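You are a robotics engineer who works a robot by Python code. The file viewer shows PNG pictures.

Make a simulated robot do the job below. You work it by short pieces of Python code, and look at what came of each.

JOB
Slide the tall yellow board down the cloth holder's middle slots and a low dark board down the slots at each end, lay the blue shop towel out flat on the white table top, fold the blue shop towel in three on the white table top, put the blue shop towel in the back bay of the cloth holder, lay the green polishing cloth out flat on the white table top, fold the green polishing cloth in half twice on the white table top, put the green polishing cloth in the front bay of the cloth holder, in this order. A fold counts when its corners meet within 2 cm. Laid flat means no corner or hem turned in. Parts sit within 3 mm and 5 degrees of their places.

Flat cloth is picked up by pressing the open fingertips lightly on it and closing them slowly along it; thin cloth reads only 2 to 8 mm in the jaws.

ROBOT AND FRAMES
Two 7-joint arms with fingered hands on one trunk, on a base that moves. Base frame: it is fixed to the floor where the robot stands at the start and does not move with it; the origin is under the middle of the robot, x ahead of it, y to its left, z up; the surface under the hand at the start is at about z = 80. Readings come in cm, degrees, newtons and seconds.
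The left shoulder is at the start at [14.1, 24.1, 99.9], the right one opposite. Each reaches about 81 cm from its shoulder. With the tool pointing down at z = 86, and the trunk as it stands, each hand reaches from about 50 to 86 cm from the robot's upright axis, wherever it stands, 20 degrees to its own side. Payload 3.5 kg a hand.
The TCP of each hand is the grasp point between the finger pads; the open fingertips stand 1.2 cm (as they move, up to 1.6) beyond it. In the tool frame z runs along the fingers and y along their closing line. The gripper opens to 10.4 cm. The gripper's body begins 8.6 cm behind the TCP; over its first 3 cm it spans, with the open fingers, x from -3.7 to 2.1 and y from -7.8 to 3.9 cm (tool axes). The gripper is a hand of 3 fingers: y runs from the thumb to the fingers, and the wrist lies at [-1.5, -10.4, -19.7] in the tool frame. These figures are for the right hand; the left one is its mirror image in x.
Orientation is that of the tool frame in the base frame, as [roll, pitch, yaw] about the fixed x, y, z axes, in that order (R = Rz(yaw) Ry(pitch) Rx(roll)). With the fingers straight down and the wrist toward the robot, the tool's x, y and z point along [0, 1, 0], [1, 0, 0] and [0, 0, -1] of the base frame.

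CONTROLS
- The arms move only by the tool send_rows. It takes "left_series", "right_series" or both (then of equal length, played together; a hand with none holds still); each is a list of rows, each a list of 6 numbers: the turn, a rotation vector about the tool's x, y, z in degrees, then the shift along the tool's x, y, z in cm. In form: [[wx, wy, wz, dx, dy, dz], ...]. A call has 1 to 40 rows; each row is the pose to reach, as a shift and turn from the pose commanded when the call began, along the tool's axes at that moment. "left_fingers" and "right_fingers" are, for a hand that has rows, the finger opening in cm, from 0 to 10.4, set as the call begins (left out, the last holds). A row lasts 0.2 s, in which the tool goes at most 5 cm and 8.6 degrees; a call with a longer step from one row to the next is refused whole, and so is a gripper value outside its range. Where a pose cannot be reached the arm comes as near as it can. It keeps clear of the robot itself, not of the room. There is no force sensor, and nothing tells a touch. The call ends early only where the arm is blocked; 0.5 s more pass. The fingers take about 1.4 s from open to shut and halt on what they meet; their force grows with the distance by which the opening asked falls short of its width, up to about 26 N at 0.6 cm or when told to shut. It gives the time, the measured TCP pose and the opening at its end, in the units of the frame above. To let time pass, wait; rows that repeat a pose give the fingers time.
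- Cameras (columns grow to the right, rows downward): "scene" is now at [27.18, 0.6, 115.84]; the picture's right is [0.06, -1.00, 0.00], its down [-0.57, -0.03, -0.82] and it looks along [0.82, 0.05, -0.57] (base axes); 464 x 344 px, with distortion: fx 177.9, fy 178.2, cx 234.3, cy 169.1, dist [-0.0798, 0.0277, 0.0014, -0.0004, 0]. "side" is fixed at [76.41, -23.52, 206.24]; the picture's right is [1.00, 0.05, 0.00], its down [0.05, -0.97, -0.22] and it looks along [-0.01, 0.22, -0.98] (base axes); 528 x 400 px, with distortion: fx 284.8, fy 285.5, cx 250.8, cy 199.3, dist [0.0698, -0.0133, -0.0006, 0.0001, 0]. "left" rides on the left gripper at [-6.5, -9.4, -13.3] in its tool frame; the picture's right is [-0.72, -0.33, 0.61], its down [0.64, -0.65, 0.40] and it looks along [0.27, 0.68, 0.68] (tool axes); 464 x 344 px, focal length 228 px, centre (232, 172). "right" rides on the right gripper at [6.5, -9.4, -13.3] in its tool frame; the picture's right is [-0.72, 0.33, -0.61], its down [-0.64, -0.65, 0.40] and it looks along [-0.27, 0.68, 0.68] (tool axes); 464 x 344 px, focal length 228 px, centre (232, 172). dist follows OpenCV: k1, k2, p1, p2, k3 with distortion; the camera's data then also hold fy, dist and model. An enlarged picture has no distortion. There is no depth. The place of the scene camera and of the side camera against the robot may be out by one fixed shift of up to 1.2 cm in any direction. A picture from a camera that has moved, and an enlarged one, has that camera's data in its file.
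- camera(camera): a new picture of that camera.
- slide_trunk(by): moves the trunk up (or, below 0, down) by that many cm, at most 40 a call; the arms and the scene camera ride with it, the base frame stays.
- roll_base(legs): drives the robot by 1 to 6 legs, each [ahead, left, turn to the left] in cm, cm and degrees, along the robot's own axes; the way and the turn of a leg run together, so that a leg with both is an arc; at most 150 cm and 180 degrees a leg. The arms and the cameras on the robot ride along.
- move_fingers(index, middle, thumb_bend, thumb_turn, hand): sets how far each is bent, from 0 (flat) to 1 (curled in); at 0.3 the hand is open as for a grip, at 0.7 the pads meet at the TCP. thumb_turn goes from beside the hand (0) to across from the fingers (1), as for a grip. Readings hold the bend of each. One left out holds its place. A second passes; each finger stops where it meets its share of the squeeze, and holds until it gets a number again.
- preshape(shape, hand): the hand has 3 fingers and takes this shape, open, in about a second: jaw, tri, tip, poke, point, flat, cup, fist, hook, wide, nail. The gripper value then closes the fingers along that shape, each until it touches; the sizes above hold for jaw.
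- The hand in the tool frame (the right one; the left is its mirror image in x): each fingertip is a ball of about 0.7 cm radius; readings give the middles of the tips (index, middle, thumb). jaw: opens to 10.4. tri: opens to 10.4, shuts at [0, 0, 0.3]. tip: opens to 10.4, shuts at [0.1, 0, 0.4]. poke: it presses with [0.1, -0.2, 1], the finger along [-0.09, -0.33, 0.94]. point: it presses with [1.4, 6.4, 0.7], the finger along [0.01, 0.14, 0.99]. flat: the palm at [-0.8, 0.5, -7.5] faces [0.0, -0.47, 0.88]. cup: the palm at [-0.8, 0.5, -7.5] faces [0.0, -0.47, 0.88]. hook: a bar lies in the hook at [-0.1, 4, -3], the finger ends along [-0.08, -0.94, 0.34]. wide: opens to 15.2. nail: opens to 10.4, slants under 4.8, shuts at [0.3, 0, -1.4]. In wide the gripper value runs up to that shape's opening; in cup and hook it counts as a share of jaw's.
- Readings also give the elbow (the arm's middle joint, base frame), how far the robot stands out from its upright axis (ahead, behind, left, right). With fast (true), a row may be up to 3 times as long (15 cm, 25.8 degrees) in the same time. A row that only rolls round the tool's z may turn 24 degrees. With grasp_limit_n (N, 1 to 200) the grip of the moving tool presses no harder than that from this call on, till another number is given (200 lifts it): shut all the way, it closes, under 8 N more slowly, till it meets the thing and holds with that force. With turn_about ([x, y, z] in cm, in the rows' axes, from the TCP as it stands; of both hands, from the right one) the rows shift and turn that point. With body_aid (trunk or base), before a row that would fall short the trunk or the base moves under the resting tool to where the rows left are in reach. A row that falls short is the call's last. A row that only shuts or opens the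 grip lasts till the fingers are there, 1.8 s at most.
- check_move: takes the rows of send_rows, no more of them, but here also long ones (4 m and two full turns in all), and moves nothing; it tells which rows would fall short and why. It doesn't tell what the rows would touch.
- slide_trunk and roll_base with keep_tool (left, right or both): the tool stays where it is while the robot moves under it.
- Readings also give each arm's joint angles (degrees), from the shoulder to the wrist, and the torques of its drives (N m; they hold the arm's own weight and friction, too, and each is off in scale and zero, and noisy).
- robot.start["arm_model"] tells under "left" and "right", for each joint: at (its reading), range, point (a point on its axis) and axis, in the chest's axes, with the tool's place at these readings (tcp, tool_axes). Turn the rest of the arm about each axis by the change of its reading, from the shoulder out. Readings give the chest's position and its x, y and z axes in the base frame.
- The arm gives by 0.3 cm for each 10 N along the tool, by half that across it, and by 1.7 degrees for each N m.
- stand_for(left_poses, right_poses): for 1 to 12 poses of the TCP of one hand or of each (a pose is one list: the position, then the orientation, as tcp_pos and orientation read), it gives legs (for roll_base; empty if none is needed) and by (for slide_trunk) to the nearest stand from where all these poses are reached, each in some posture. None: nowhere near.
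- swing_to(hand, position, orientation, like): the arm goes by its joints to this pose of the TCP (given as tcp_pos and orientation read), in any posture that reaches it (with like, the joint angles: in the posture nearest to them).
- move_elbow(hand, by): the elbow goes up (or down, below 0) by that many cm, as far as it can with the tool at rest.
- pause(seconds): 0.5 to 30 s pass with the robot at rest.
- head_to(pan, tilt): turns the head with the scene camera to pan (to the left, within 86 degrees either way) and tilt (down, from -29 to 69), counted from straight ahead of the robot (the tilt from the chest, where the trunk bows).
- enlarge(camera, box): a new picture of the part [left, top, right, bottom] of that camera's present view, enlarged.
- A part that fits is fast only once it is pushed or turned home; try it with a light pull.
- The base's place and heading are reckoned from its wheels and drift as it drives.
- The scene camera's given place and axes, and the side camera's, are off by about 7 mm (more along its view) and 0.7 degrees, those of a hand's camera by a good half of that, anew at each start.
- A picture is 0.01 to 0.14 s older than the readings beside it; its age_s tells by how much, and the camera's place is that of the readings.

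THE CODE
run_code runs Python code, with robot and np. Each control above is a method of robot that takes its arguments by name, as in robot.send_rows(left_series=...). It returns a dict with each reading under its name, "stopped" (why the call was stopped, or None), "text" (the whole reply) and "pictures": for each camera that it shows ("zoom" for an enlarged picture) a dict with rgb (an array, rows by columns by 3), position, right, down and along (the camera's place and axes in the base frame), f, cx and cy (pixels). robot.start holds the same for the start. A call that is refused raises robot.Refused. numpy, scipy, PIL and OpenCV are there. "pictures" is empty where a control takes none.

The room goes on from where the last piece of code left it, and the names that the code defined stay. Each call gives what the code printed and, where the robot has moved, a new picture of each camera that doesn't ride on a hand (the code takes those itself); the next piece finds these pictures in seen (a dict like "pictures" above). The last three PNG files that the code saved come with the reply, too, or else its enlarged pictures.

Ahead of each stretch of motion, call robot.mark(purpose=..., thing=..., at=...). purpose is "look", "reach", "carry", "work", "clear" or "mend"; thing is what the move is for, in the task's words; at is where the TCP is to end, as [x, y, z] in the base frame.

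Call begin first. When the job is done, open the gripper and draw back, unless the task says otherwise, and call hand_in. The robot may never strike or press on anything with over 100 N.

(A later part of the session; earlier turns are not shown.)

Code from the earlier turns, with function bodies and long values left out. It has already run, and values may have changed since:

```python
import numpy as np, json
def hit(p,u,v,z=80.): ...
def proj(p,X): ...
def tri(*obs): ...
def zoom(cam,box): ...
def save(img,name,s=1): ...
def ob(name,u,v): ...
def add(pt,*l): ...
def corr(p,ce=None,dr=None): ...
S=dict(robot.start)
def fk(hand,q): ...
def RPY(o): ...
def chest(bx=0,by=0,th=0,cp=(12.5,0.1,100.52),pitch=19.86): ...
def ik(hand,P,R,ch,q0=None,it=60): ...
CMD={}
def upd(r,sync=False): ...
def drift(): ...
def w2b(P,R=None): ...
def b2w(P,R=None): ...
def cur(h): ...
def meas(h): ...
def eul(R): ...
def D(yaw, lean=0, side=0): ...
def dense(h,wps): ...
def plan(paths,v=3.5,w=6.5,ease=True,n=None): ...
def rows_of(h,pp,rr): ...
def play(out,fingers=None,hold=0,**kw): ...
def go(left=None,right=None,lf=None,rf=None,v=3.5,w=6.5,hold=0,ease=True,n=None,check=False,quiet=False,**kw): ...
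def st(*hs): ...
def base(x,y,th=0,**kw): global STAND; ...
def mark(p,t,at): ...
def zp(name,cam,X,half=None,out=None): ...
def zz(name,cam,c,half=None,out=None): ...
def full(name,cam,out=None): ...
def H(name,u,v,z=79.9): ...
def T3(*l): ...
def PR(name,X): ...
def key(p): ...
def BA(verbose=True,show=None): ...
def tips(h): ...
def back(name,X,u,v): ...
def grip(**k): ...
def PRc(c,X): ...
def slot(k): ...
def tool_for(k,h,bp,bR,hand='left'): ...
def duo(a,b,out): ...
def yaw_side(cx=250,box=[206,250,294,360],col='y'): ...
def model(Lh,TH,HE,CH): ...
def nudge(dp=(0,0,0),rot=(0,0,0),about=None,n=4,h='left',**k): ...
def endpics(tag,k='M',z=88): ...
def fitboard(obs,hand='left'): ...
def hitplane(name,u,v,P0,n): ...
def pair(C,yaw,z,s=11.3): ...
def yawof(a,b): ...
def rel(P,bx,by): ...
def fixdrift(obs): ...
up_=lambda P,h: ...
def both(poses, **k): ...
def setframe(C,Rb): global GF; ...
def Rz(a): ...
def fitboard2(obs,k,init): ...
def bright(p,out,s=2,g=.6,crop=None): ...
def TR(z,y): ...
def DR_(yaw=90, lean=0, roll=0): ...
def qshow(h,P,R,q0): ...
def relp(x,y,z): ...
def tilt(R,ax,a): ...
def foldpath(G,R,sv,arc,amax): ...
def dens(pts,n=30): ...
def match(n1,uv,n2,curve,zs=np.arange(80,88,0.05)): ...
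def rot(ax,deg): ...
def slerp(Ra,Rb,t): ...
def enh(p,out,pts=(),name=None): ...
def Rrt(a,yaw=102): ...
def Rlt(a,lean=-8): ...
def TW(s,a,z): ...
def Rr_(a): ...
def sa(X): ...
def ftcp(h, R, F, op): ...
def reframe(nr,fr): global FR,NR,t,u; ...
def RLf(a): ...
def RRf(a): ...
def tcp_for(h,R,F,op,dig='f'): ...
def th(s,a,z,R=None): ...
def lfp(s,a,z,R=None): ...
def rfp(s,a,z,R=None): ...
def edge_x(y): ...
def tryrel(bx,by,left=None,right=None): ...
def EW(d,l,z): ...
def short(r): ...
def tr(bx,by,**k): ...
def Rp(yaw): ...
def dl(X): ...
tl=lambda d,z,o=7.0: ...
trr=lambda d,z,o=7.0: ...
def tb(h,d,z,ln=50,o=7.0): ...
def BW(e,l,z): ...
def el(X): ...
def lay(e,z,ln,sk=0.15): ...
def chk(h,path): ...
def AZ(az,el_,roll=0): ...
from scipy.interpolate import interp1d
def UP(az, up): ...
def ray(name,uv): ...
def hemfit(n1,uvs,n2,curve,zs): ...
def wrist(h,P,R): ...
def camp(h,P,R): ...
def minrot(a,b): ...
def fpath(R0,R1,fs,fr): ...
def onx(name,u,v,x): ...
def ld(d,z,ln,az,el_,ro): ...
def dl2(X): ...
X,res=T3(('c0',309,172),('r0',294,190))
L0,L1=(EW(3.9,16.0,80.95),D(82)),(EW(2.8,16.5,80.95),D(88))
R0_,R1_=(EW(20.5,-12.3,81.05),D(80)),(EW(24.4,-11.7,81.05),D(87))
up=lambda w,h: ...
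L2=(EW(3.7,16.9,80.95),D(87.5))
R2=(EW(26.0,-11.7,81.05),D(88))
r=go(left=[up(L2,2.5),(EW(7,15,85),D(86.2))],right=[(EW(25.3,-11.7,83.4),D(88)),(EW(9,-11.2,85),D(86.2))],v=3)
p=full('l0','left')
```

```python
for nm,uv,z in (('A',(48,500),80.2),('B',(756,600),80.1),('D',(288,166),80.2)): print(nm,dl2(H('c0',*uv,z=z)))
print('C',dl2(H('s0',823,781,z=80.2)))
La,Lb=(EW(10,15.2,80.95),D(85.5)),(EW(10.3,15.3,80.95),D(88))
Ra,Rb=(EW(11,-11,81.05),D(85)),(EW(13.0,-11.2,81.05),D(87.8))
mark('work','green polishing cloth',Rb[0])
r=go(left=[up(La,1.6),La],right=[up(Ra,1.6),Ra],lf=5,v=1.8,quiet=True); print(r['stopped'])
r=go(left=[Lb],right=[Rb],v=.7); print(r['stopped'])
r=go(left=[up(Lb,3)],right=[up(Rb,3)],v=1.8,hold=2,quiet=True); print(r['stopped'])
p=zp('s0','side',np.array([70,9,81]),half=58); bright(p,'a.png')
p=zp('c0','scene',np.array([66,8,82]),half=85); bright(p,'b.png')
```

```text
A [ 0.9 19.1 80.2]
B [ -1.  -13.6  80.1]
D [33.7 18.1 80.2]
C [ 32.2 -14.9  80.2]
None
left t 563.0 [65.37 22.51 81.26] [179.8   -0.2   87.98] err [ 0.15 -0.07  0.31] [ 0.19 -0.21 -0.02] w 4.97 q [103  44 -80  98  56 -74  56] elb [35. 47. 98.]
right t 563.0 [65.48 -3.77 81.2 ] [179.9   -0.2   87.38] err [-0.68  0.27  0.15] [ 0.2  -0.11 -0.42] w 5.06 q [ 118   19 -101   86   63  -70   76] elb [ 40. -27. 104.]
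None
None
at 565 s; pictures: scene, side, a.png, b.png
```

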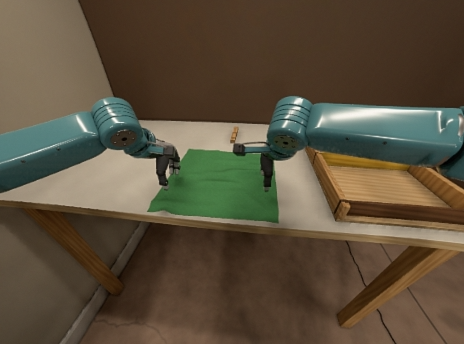

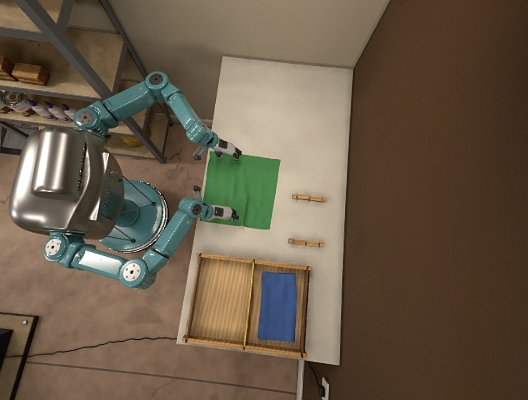

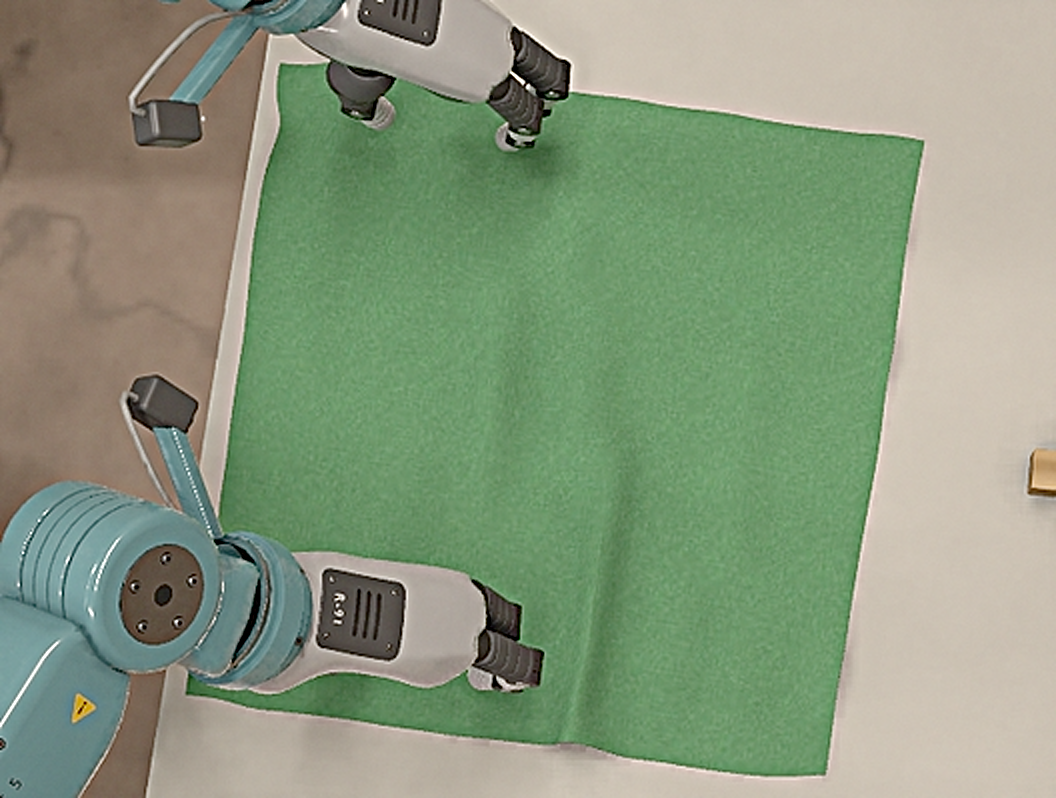

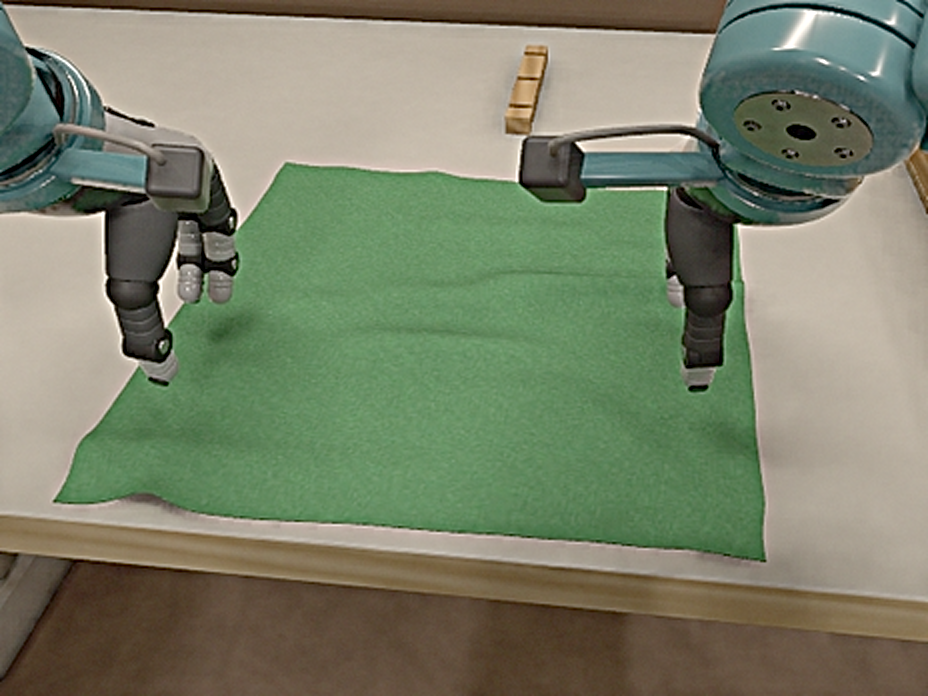

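```python
cor={k:dl(H('s0',*uv,z=80.2)) for k,uv in (('A',(280,64)),('B',(187,694)),('C',(826,775)),('D',(924,141)))}; print({k:v.round(1) for k,v in cor.items()})
print([dl2(H('c0',*uv,z=80.2)) for uv in ((53,501),(250,517),(450,532),(650,548),(765,561))])
def tb2(h,d,z,ln,o,l,yw):
    R=D(86.2+(-yw if h=='left' else yw),ln); return (tcp_for(h,R,EW(d,l,z),o,'t'),R)
TP=[(-5.3,80.5,28),(-5,77.5,40),(-4.3,75.9,47),(-1.5,75.7,50),(-1.9,78.1,50)]
for bx in (-2,2,5,8):
  for yw_ in (0,13,25):
    a=tr(bx,3,left=[tb2('left',*t,7,15.3,yw_) for t in TP],right=[tb2('right',*t,7,-10.7,yw_) for t in TP])
    print(bx,yw_,a[:110])
for bx in (2,5,8,11):
  for ln in (0,-10,-20):
    print(bx,ln,tr(bx,3,left=[(EW(28,15.3,82),D(86.2,ln))],right=[(EW(28,-10.7,82),D(86.2,ln))])[:110])
```

```text
{'A': array([ 0.8, 18.6, 80.2]), 'B': array([  1.1, -14.2,  80.2]), 'C': array([ 32.4, -14.6,  80.2]), 'D': array([34.1, 18.3, 80.2])}
[array([ 0.8, 18.8, 80.2]), array([ 0.9,  9.3, 80.2]), array([ 1. , -0. , 80.2]), array([ 1.1, -9.1, 80.2]), array([  0.9, -14.1,  80.2])]
-2 0 left hand would fall short: row 6, 7, 8 (row 6: joint 4 at its end (1 is at the shoulder); short by 0.8 cm and
-2 13 every row is in reach
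-2 25 every row is in reach
2 0 left hand would fall short: row 5, 6, 7, 8, 9, 10, 11, 12 (row 5: joint 4 at its end (1 is at the shoulder); s
2 13 left hand would fall short: row 5, 6, 7, 8, 9, 10, 11, 12 (row 5: joint 4 at its end (1 is at the shoulder); s
2 25 left hand would fall short: row 6, 7, 8, 9, 10, 11 (row 6: joint 4 at its end (1 is at the shoulder); short by
5 0 left hand would fall short: row 5, 6, 7, 8, 9, 10, 11, 12, 13 (row 5: joint 4 at its end (1 is at the shoulder
5 13 left hand would fall short: row 5, 6, 7, 8, 9, 10, 11, 12, 13 (row 5: joint 4 at its end (1 is at the shoulder
5 25 left hand would fall short: row 5, 6, 7, 8, 9, 10, 11, 12, 13 (row 5: joint 4 at its end (1 is at the shoulder
8 0 left hand would fall short: row 5, 6, 7, 8, 9, 10, 11, 12, 13, 14 (row 5: joint 4 at its end (1 is at the shou
8 13 left hand would fall short: row 5, 6, 7, 8, 9, 10, 11, 12, 13, 14 (row 5: joint 4 at its end (1 is at the shou
8 25 left hand would fall short: row 5, 6, 7, 8, 9, 10, 11, 12, 13, 14 (row 5: joint 4 at its end (1 is at the shou
2 0 every row is in reach
2 -10 left hand would fall short: row 5 (row 5: the arm is stretched; short by 1.0 cm and 1.0 degrees; the last pose
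2 -20 left hand would fall short: row 4, 5 (row 4: the arm is stretched; short by 1.5 cm and 2.0 degrees; no clear p
5 0 every row is in reach
5 -10 every row is in reach
5 -20 left hand would fall short: row 4 (row 4: the arm is stretched; short by 1.4 cm and 3.0 degrees; the last pose
8 0 every row is in reach
8 -10 every row is in reach
8 -20 every row is in reach
11 0 every row is in reach
11 -10 every row is in reach
11 -20 every row is in reach
at 565 s; pictures: scene, side
```

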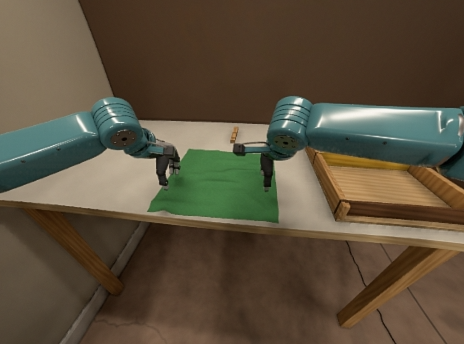

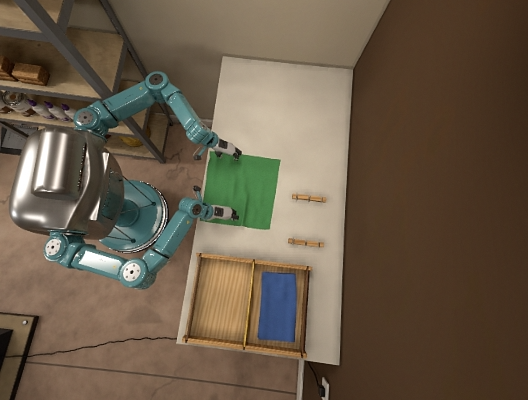

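```python
CMD['right']=(np.array(S['right_tcp_pos'],float),RPY(S['right_orientation']))
La,Lb=(EW(10.1,15.3,80.95),D(87)),(EW(5.6,15.3,80.95),D(87))
Ra,Rb=(EW(11.5,-11,81.02),D(86.5)),(EW(6.9,-11,81.02),D(86.5))
mark('work','green polishing cloth',Rb[0])
r=go(left=[La],right=[Ra],v=1.5,quiet=True); print(r['stopped'])
r=go(left=[Lb],right=[Rb],v=1.0); print(r['stopped'])
p=zp('s0','side',np.array([66,9,81]),half=58); bright(p,'a.png')
p=zp('c0','scene',np.array([62,8,81]),half=90); bright(p,'b.png')
```

```text
None
left t 567.4 [60.74 22.84 81.27] [179.5   -0.1   86.88] err [ 0.21 -0.06  0.32] [ 0.07 -0.5  -0.12] w 5.08 q [102  50 -79 111  55 -77  60] elb [33. 49. 98.]
right t 567.4 [60.03 -3.33 81.35] [179.9    0.1   86.48] err [-0.06  0.1   0.33] [-0.11 -0.09 -0.02] w 4.92 q [ 121   22 -102  101   61  -76   88] elb [ 40. -29. 105.]
None
at 568 s; pictures: scene, side, a.png, b.png
```

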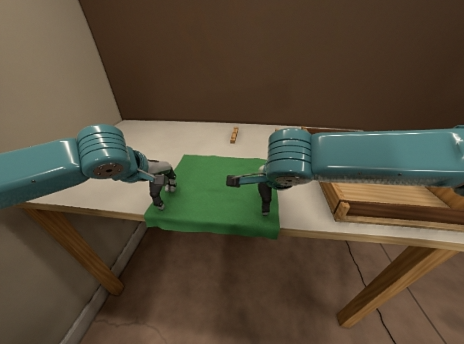

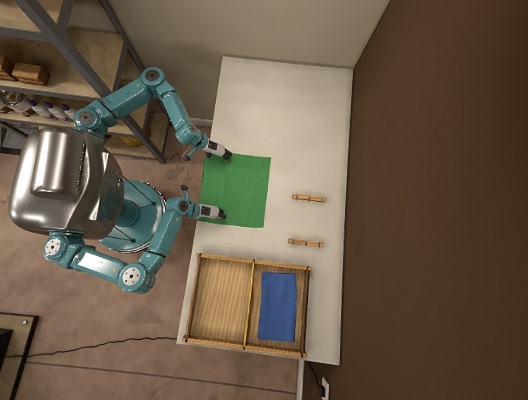

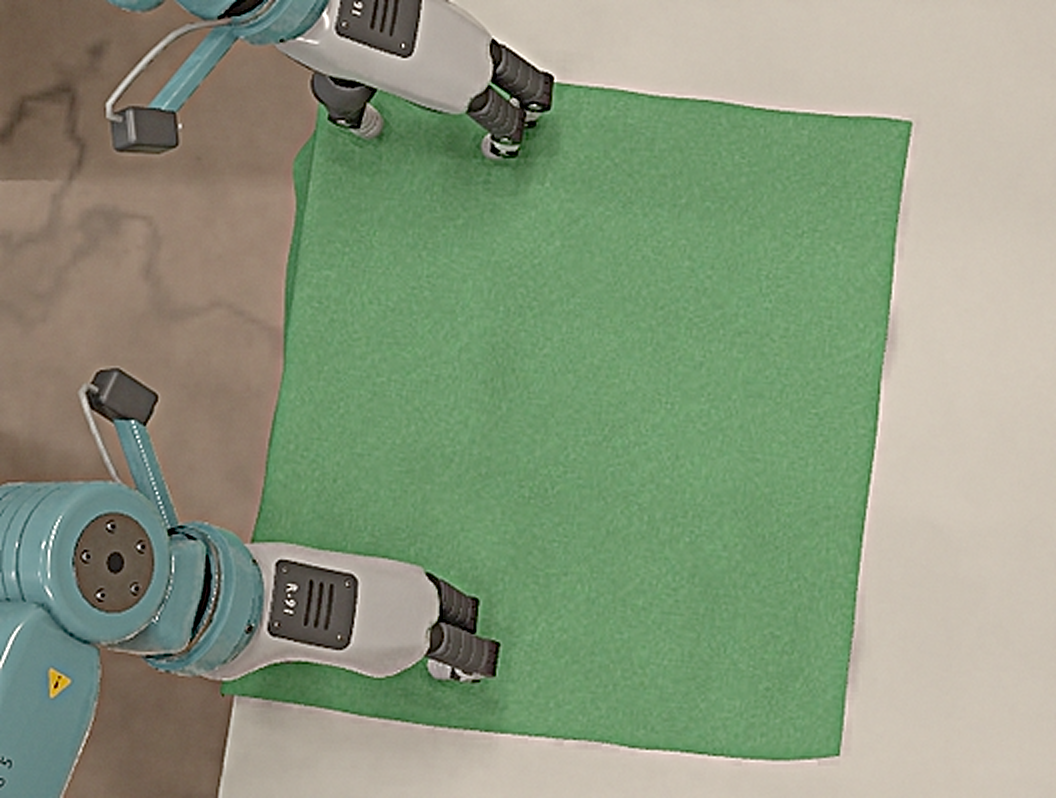

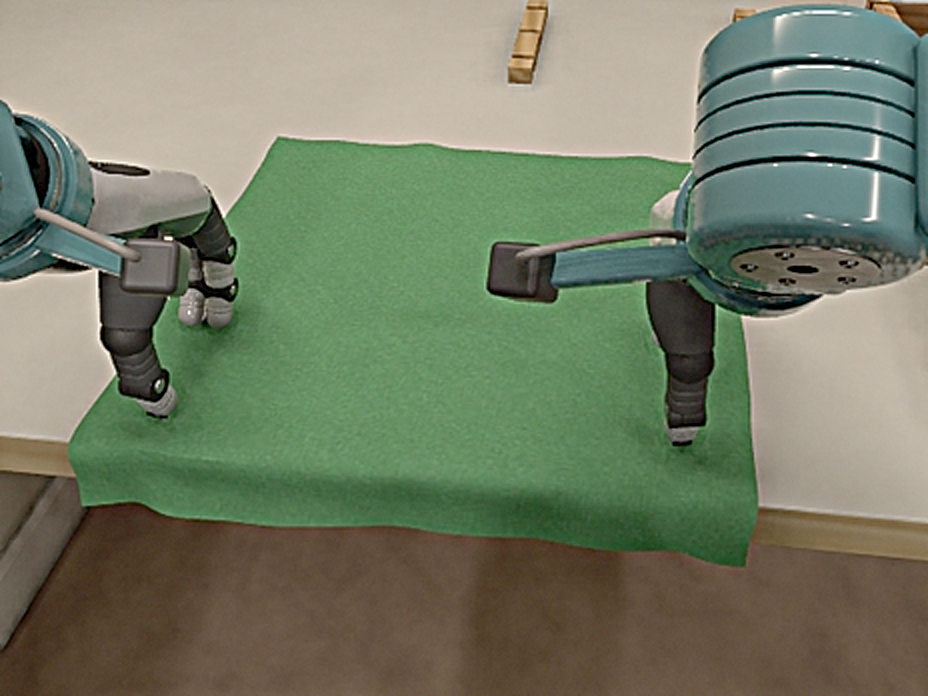

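```python
p=full('l0','left'); bright(p,'a.png')
p=full('r0','right'); bright(p,'b.png')
for nm,uv in (('A',(83,507)),('h15',(130,503)),('h12',(200,521)),('mid',(420,529)),('h-10',(680,552)),('B',(746,566))):
    print(nm,[dl2(H('c0',*uv,z=z)).tolist() for z in (77,77.5,78,78.5)])
for nm,uv in (('s',(297,170)),('s',(270,450)),('B',(221,694))):
    print(nm,[dl2(H('s0',*uv,z=z)).tolist() for z in (77,78,79)])
print('C',dl2(H('s0',840,755,z=80.2)),'D',dl2(H('s0',912,122,z=80.2)))
```

```text
A [[-1.6, 18.6, 77.0], [-1.9, 18.3, 77.5], [-2.2, 18.0, 78.0], [-2.6, 17.6, 78.5]]
h15 [[-1.1, 16.4, 77.0], [-1.4, 16.1, 77.5], [-1.8, 15.8, 78.0], [-2.1, 15.5, 78.5]]
h12 [[-1.7, 12.5, 77.0], [-2.1, 12.2, 77.5], [-2.4, 12.0, 78.0], [-2.7, 11.7, 78.5]]
mid [[-1.0, 1.6, 77.0], [-1.4, 1.5, 77.5], [-1.7, 1.4, 78.0], [-2.0, 1.2, 78.5]]
h-10 [[-0.9, -11.1, 77.0], [-1.3, -11.0, 77.5], [-1.6, -10.9, 78.0], [-2.0, -10.9, 78.5]]
B [[-1.3, -14.1, 77.0], [-1.7, -14.0, 77.5], [-2.0, -13.9, 78.0], [-2.3, -13.8, 78.5]]
s [[-1.8, 13.7, 77.0], [-1.6, 13.4, 78.0], [-1.4, 13.0, 79.0]]
s [[-0.9, -1.4, 77.0], [-0.7, -1.6, 78.0], [-0.5, -1.8, 79.0]]
B [[-1.4, -14.0, 77.0], [-1.2, -14.2, 78.0], [-1.0, -14.3, 79.0]]
C [ 29.4 -14.   80.2] D [29.7 18.8 80.2]
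at 568 s; pictures: a.png, b.png
```

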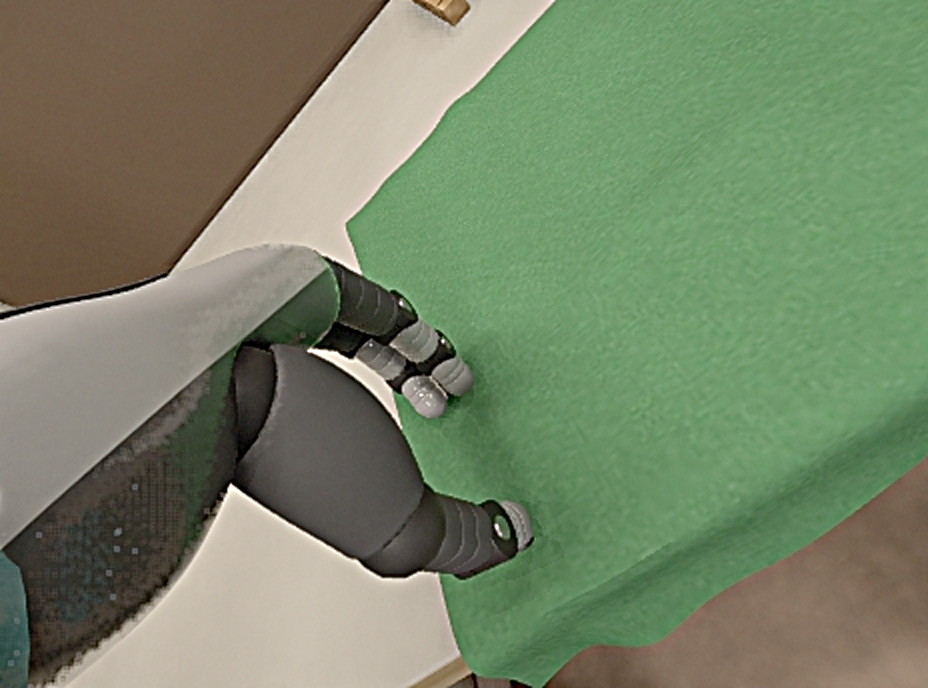

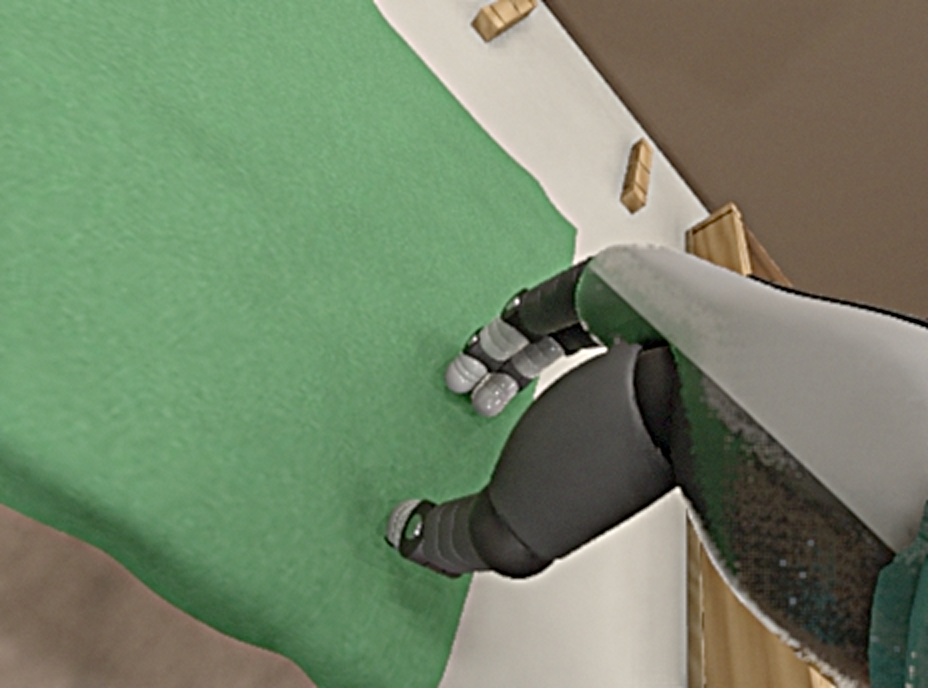

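```python
Lb=(EW(6.95,15.3,80.95),D(87)); Rb=(EW(8.35,-11,81.05),D(86.5))
r=go(left=[Lb],right=[Rb],v=.6); print(r['stopped'])
p=zp('s0','side',np.array([66,9,81]),half=58); bright(p,'a.png')
p=zp('c0','scene',np.array([62,8,81]),half=90); bright(p,'b.png')
p=full('l0','left'); bright(p,'c.png'); p=full('r0','right')
```

```text
left t 569.2 [61.86 22.58 81.31] [179.7   -0.2   86.98] err [-0.03 -0.23  0.36] [ 0.18 -0.31 -0.02] w 4.99 q [102  49 -79 108  55 -76  59] elb [33. 49. 98.]
right t 569.2 [61.39 -3.54 81.2 ] [-179.8    -0.1    86.48] err [-0.14 -0.01  0.15] [ 0.11  0.19 -0.02] w 5.07 q [ 120   21 -102   97   61  -75   85] elb [ 40. -29. 105.]
None
at 570 s; pictures: scene, side, a.png, b.png, c.png
```

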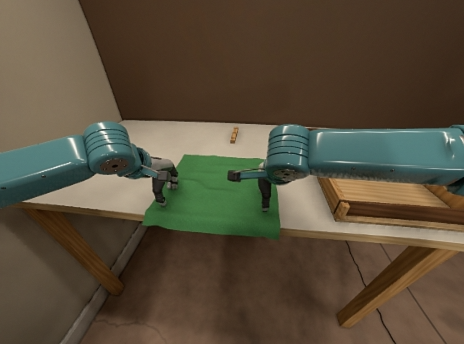

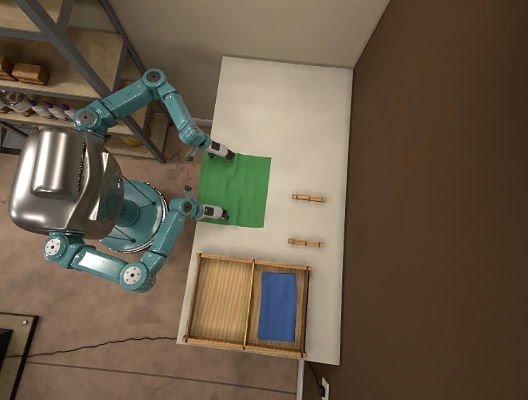

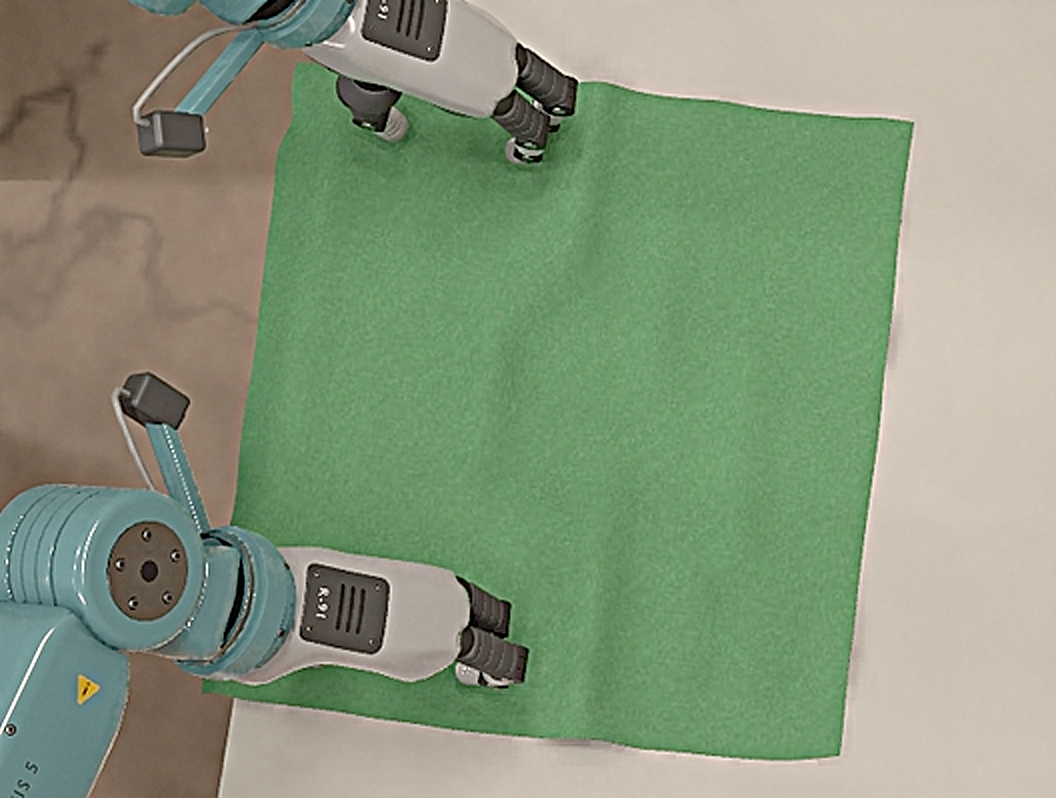

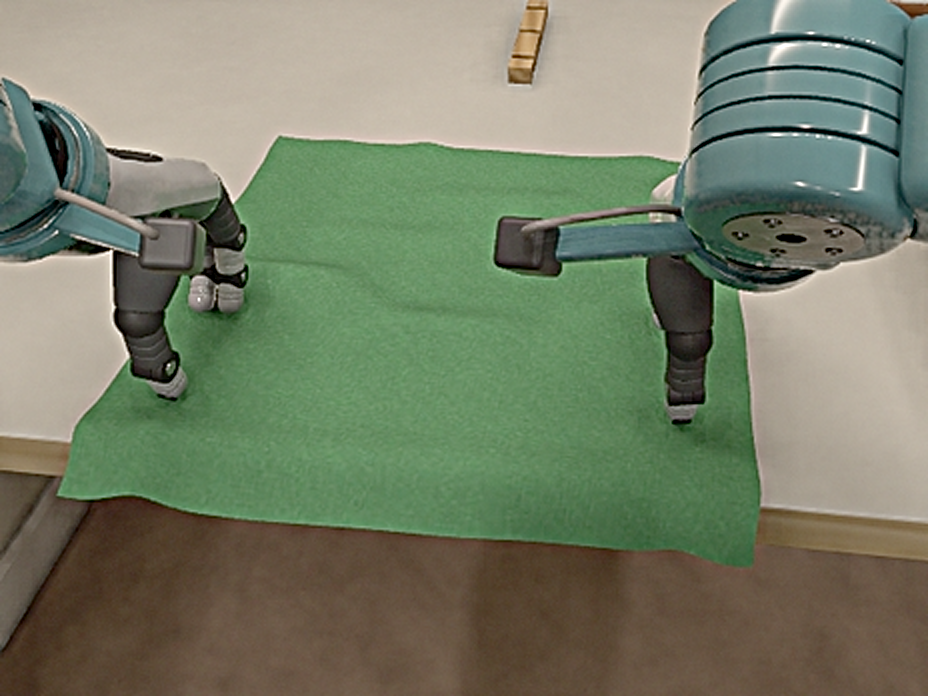

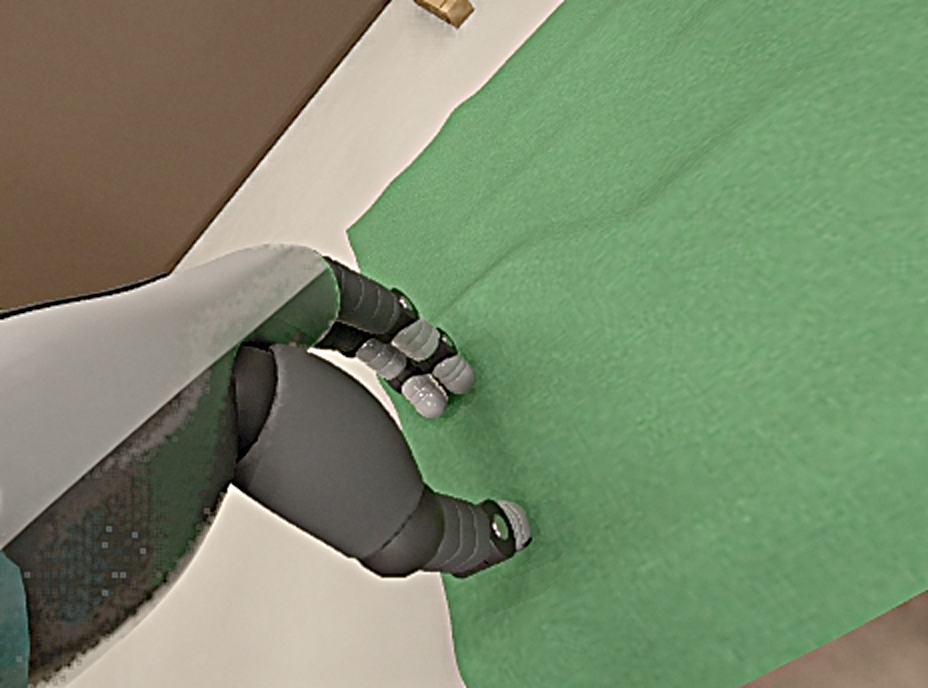

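```python
print('A',dl2(T3(('c0',57,496),('s0',297,63))[0]),'B',dl2(T3(('c0',752,566),('s0',202,692))[0]))
cur_=np.array([(297,63),(293,100),(290,132),(280,152),(274,200),(262,290),(246,400),(236,490),(222,580),(202,692)],float)
hl=interp1d(np.arange(len(cur_)),cur_,axis=0)(np.linspace(0,len(cur_)-1,500))
for uv in ((90,500),(130,496),(160,502),(200,514),(300,524),(500,540),(600,549),(660,549),(700,556)):
    b=min(((np.linalg.norm(hl-np.array(PR('s0',H('c0',*uv,z=z))).ravel()[:2],axis=1).min(),z) for z in np.arange(76,81,.05)))
    print(uv,round(b[0],1),dl2(H('c0',*uv,z=b[1])))
print('edge',dl2(H('c0',20,438,z=80.06)),dl2(H('c0',850,517,z=80.06)),dl2(H('s0',230,720,z=80.06)))
```

```text
A [-2.3 18.9 78.8] B [ -2.1 -14.2  78.2]
(90, 500) 0.4 [-2.3 17.4 78.7]
(130, 496) 0.4 [-2.1 15.3 79. ]
(160, 502) 0.3 [-2.4 13.7 79.2]
(200, 514) 0.4 [-2.4 11.8 78.6]
(300, 524) 0.1 [-2.3  7.  78.4]
(500, 540) 0.1 [-2.1 -2.6 78.4]
(600, 549) 0.5 [-2.  -7.2 78.3]
(660, 549) 0.5 [ -2.  -10.   78.6]
(700, 556) 0.4 [ -2.1 -11.8  78.5]
edge [-0.1 21.8 80.1] [ -0.4 -18.5  80.1] [ -0.2 -15.6  80.1]
at 570 s; pictures: none, as the robot has not moved
```

```python
lL,lR,yw=16.0,-11.3,13
def tbb(d,z,ln,o): return tb('left',d,z,ln,o),tb('right',d,z,ln,o)
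TP=[tbb(*t,5) for t in [(-1.0,82.6,14),(-4.3,80.8,29),(-4.4,78.2,42),(-3.3,76.9,49),(-1.35,76.9,50)]]
pl=[up(Lb,1.8)]+[t[0] for t in TP]; pr=[up(Rb,1.8)]+[t[1] for t in TP]
r=go(left=pl,right=pr,check=True)
if r['text'].startswith('every row'):
    mark('reach','green polishing cloth',pl[-1][0])
    r=go(left=pl,right=pr,lf=5,rf=5,v=1.8,w=5); print(r['stopped'])
    for h in('left','right'): print([dl2(t) for t in tips(h)])
    p=zp('l1','left',tips('left')[2]+[0,0,1.5],half=70); bright(p,'a.png')
    p=zp('r1','right',tips('right')[2]+[0,0,1.5],half=70); bright(p,'b.png')
    p=zp('c0','scene',np.array([58,9,80]),half=90); bright(p,'c.png')
```

```text
check 12 every row is in reach
left fingertips at the last pose, as now bent (base frame): [[56.1, 23.9, 81.8], [56.6, 25.6, 81.8], [52.2, 25.6, 76.9]]
right fingertips at the last pose, as now bent (base frame): [[55.0, -0.2, 82.0], [55.4, -1.8, 81.9], [51.0, -1.5, 77.0]]
left t 573.5 [55.32 23.4  79.66] [130.4   -0.3   73.38] err [-0.16 -0.1   0.06] [0.4  0.3  0.18] w 5.07 q [ 66  73 -81 135 -39 -50 104] elb [20. 55. 93.]
right t 573.5 [53.61 -2.98 79.76] [130.1    0.3   99.28] err [-0.12 -0.1   0.16] [-0.31  0.05  0.08] w 5.08 q [ 105   25 -123  132  -20 -101  113] elb [ 40. -31.  96.]
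None
[array([ 2.5, 14.3, 81.9]), array([ 2.9, 16. , 81.9]), array([-1.4, 15.9, 77. ])]
[array([ 2.5, -9.9, 82.1]), array([  3. , -11.6,  82. ]), array([ -1.4, -11.4,  77. ])]
at 573 s; pictures: scene, side, a.png, b.png, c.png
```

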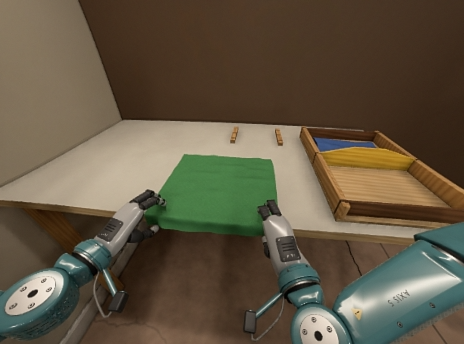

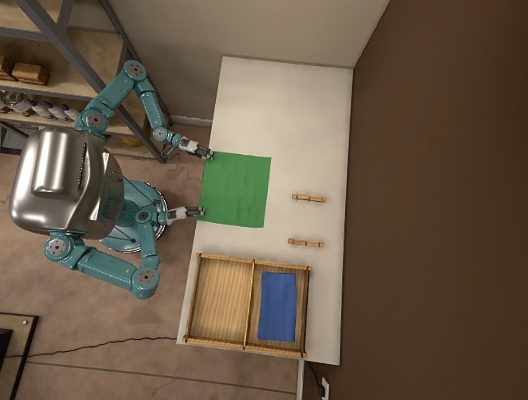

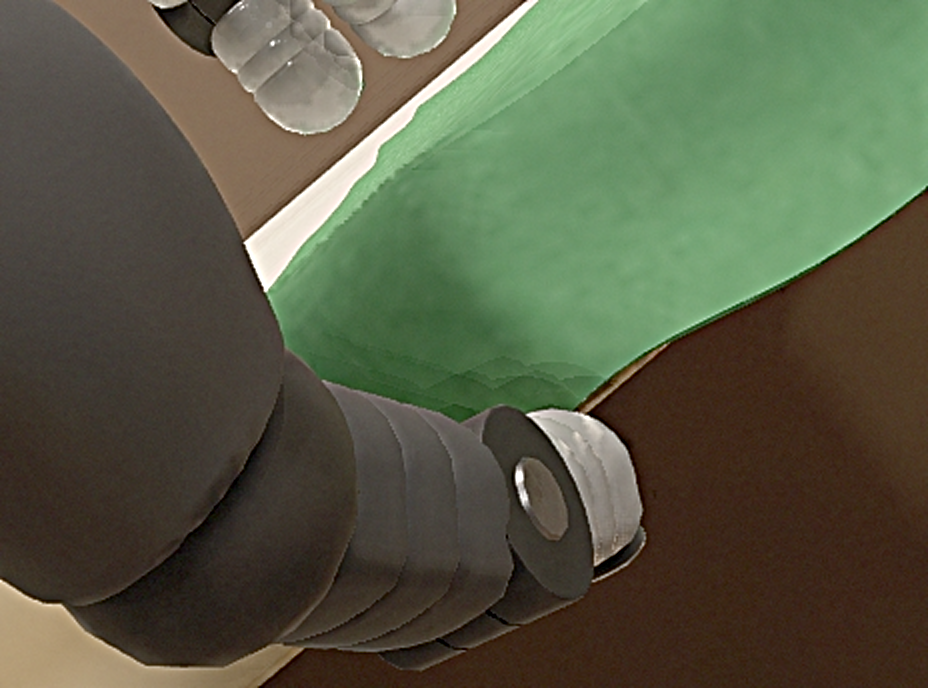

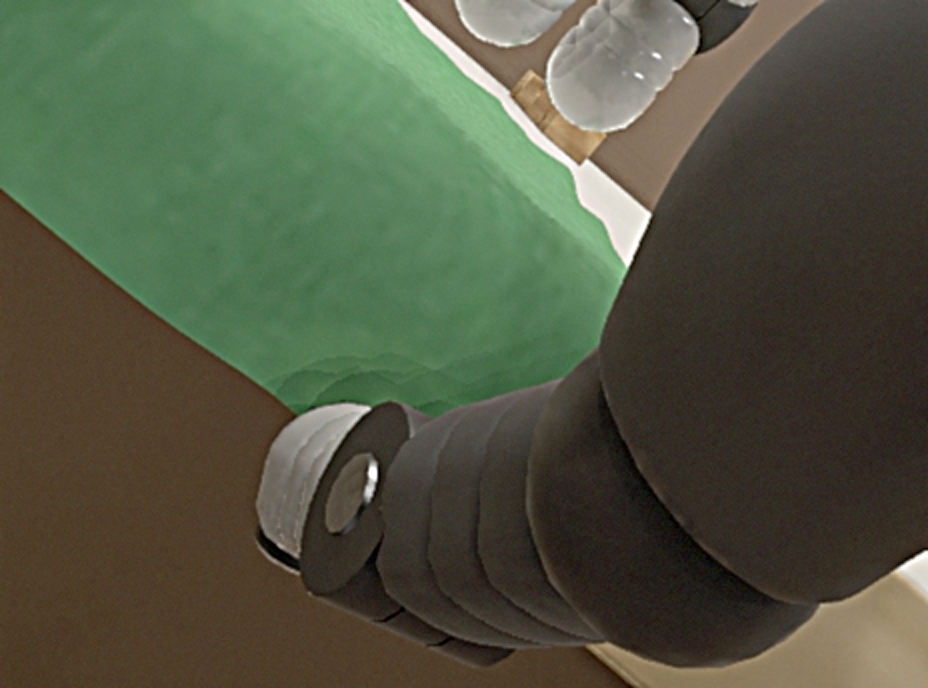

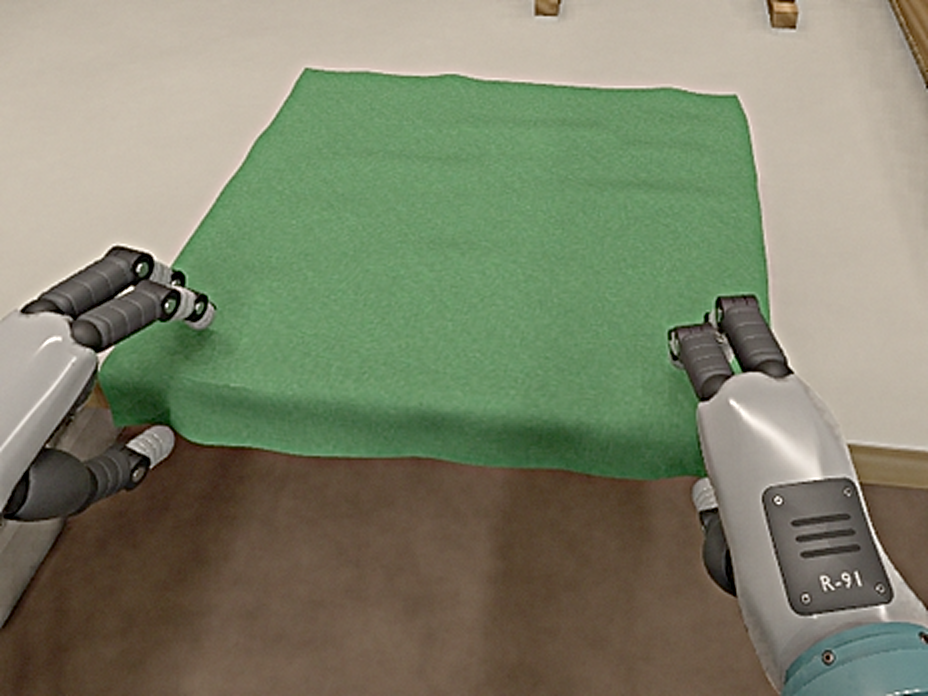

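```python
print('D',dl2(H('c0',306,68,z=80.2)),'C',dl2(H('c0',738,96,z=80.2)))
A_=EW(0,0,80)
def hemfit2(n1,uvs,n2,curve,zs):
    curve=np.array(curve,float); hl=interp1d(np.arange(len(curve)),curve,axis=0)(np.linspace(0,len(curve)-1,400))
    for uv in uvs:
        b=min(((np.linalg.norm(hl-np.array(PR(n2,H(n1,*uv,z=z))).ravel()[:2],axis=1).min(),z) for z in zs)); print(uv,round(b[0],1),dl2(H(n1,*uv,z=b[1])))
hemfit2('l1',[(590,400),(640,358),(720,322),(820,268),(920,195)],'c0',[(115,430),(140,424),(165,428),(185,442),(250,448),(300,455),(420,458)],np.arange(75,80,.05))
hemfit2('r1',[(290,408),(220,358),(140,305),(60,240),(5,195)],'c0',[(500,466),(560,468),(620,478),(690,478),(740,484)],np.arange(75,80,.05))
print('under edge',[dl2(H('l1',*uv,z=z)) for uv in ((600,402),(665,348)) for z in (76.5,77,77.5)])
p=zp('s0','side',np.array([56,9,80]),half=50); bright(p,'a.png')
p=full('l0','left'); bright(p,'b.png')
p=full('r0','right'); bright(p,'c.png')
```

```text
D [29.9 18.9 80.2] C [ 29.4 -14.1  80.2]
(590, 400) 1.0 [-1.1 15.3 77.2]
(640, 358) 0.5 [-1.6 14.6 77.3]
(720, 322) 1.2 [-1.5 13.8 77. ]
(820, 268) 0.5 [-1.2 12.7 76.8]
(920, 195) 0.2 [-1.1 11.4 76.6]
(290, 408) 1.0 [ -0.6 -10.6  76.6]
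(220, 358) 1.0 [-0.4 -9.7 76.6]
(140, 305) 0.9 [-0.5 -8.7 76.4]
(60, 240) 0.6 [-0.7 -7.6 76.5]
(5, 195) 0.1 [-0.7 -6.8 76.5]
under edge [array([ 1.4, 15.7, 76.5]), array([-0.6, 15.4, 77. ]), array([-2.7, 15. , 77.5]), array([ 1.4, 14.7, 76.5]), array([-0.7, 14.5, 77. ]), array([-2.7, 14.2, 77.5])]
at 573 s; pictures: a.png, b.png, c.png
```

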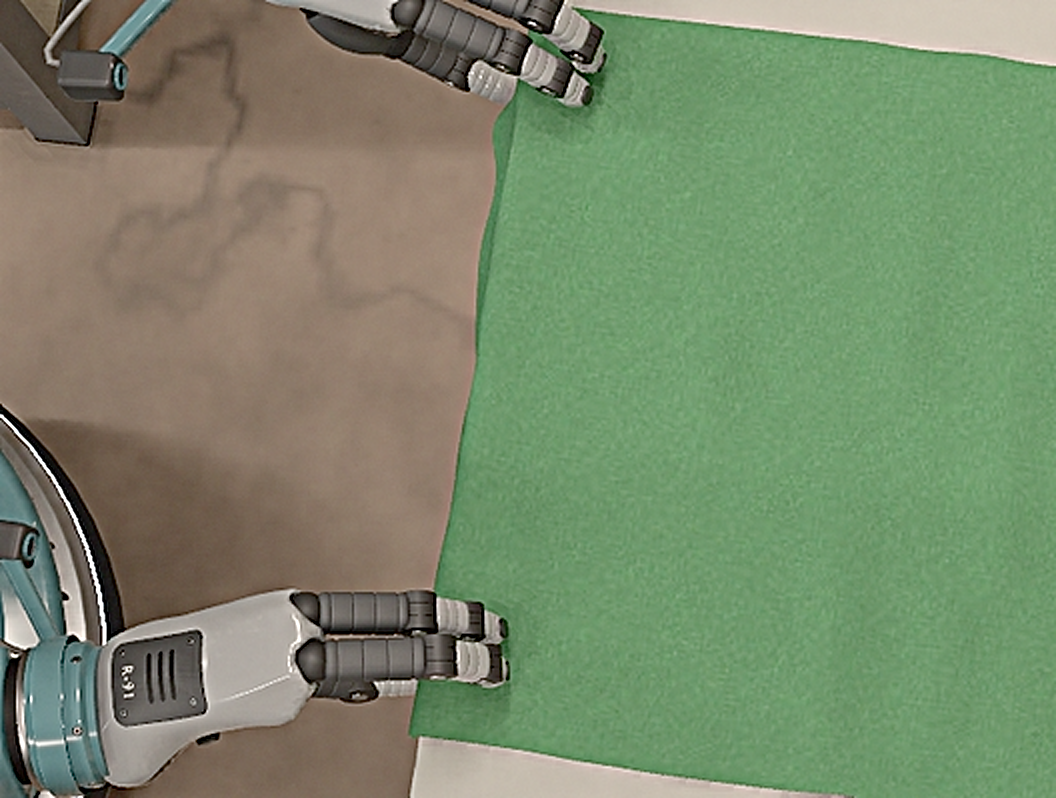

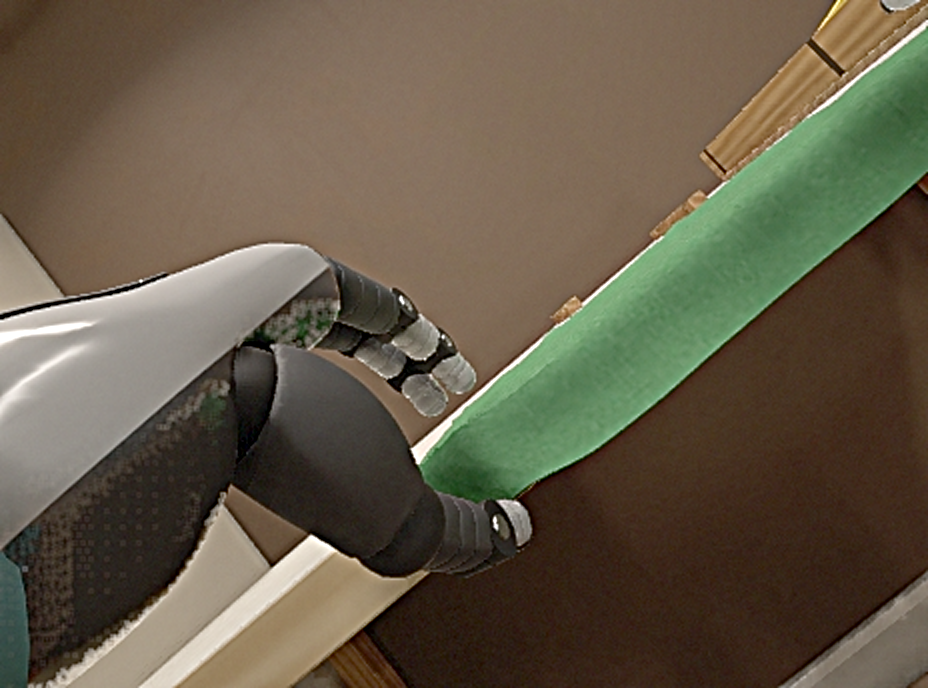

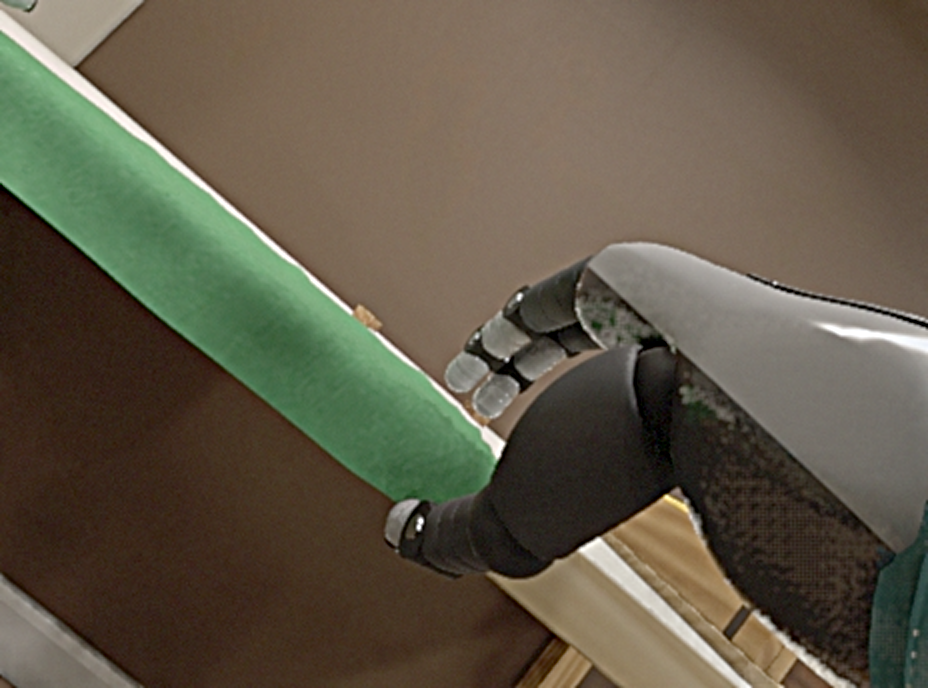

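```python
print([k for k in S if 'bend' in k or 'finger' in k]); print({k:S[k] for k in S if 'bend' in k})
def fb(h,d,z,ln,o):
    R=D(86.2+(-yw if h=='left' else yw),ln); l=(lL-0.9 if h=='left' else lR+0.9)
    return (tcp_for(h,R,EW(d,l,z),o,'f'),R)
FP=[(0.6,81.9,47),(0.35,81.3,46),(0.35,80.6,46)]
r=go(left=[fb('left',*t,5) for t in FP],right=[fb('right',*t,5) for t in FP],v=1.0,quiet=True); print(r['stopped'])
for h in('left','right'): print([dl2(t) for t in tips(h)])
mark('work','green polishing cloth',fb('left',1.85,80.6,46,5)[0])
r=go(left=[fb('left',1.85,80.6,46,5)],right=[fb('right',1.85,80.6,46,5)],v=.5); print(r['stopped'])
for h in('left','right'): print([dl2(t) for t in tips(h)])
p=zp('l1','left',EW(-1.5,lL,78.5),half=70); bright(p,'a.png')
p=zp('r1','right',EW(-1.5,lR,78.5),half=70); bright(p,'b.png')
p=zp('c0','scene',np.array([58,9,80]),half=90); bright(p,'c.png')
```

```text
['left_bend', 'left_fingertips', 'right_bend', 'right_fingertips']
{'left_bend': [0.51, 0.51, 0.5, 1.0], 'right_bend': [0.51, 0.51, 0.5, 1.0]}
None
[array([ 0.2, 14.3, 80.7]), array([ 0.5, 15.9, 80.6]), array([-4.1, 15.9, 76.1])]
[array([ 0.1, -9.7, 80.9]), array([  0.6, -11.3,  80.8]), array([ -4.2, -11.3,  76.2])]
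left t 576.7 [54.25 23.4  78.83] [133.8   -0.2   73.38] err [-0.07 -0.03  0.27] [ 0.13 -0.25  0.18] w 4.96 q [ 66  73 -81 137 -35 -50 101] elb [20. 56. 93.]
right t 576.7 [52.65 -2.61 78.78] [134.     0.1   99.18] err [0.06 0.04 0.22] [-0.1  -0.02 -0.02] w 5.04 q [ 101   26 -118  133  -18 -100  109] elb [ 39. -31.  95.]
None
[array([ 1.6, 14.3, 80.8]), array([ 2. , 15.8, 80.8]), array([-2.6, 15.9, 76.3])]
[array([ 1.7, -9.5, 80.8]), array([  2. , -11.2,  80.9]), array([ -2.6, -11.2,  76.2])]
at 577 s; pictures: scene, side, a.png, b.png, c.png
```

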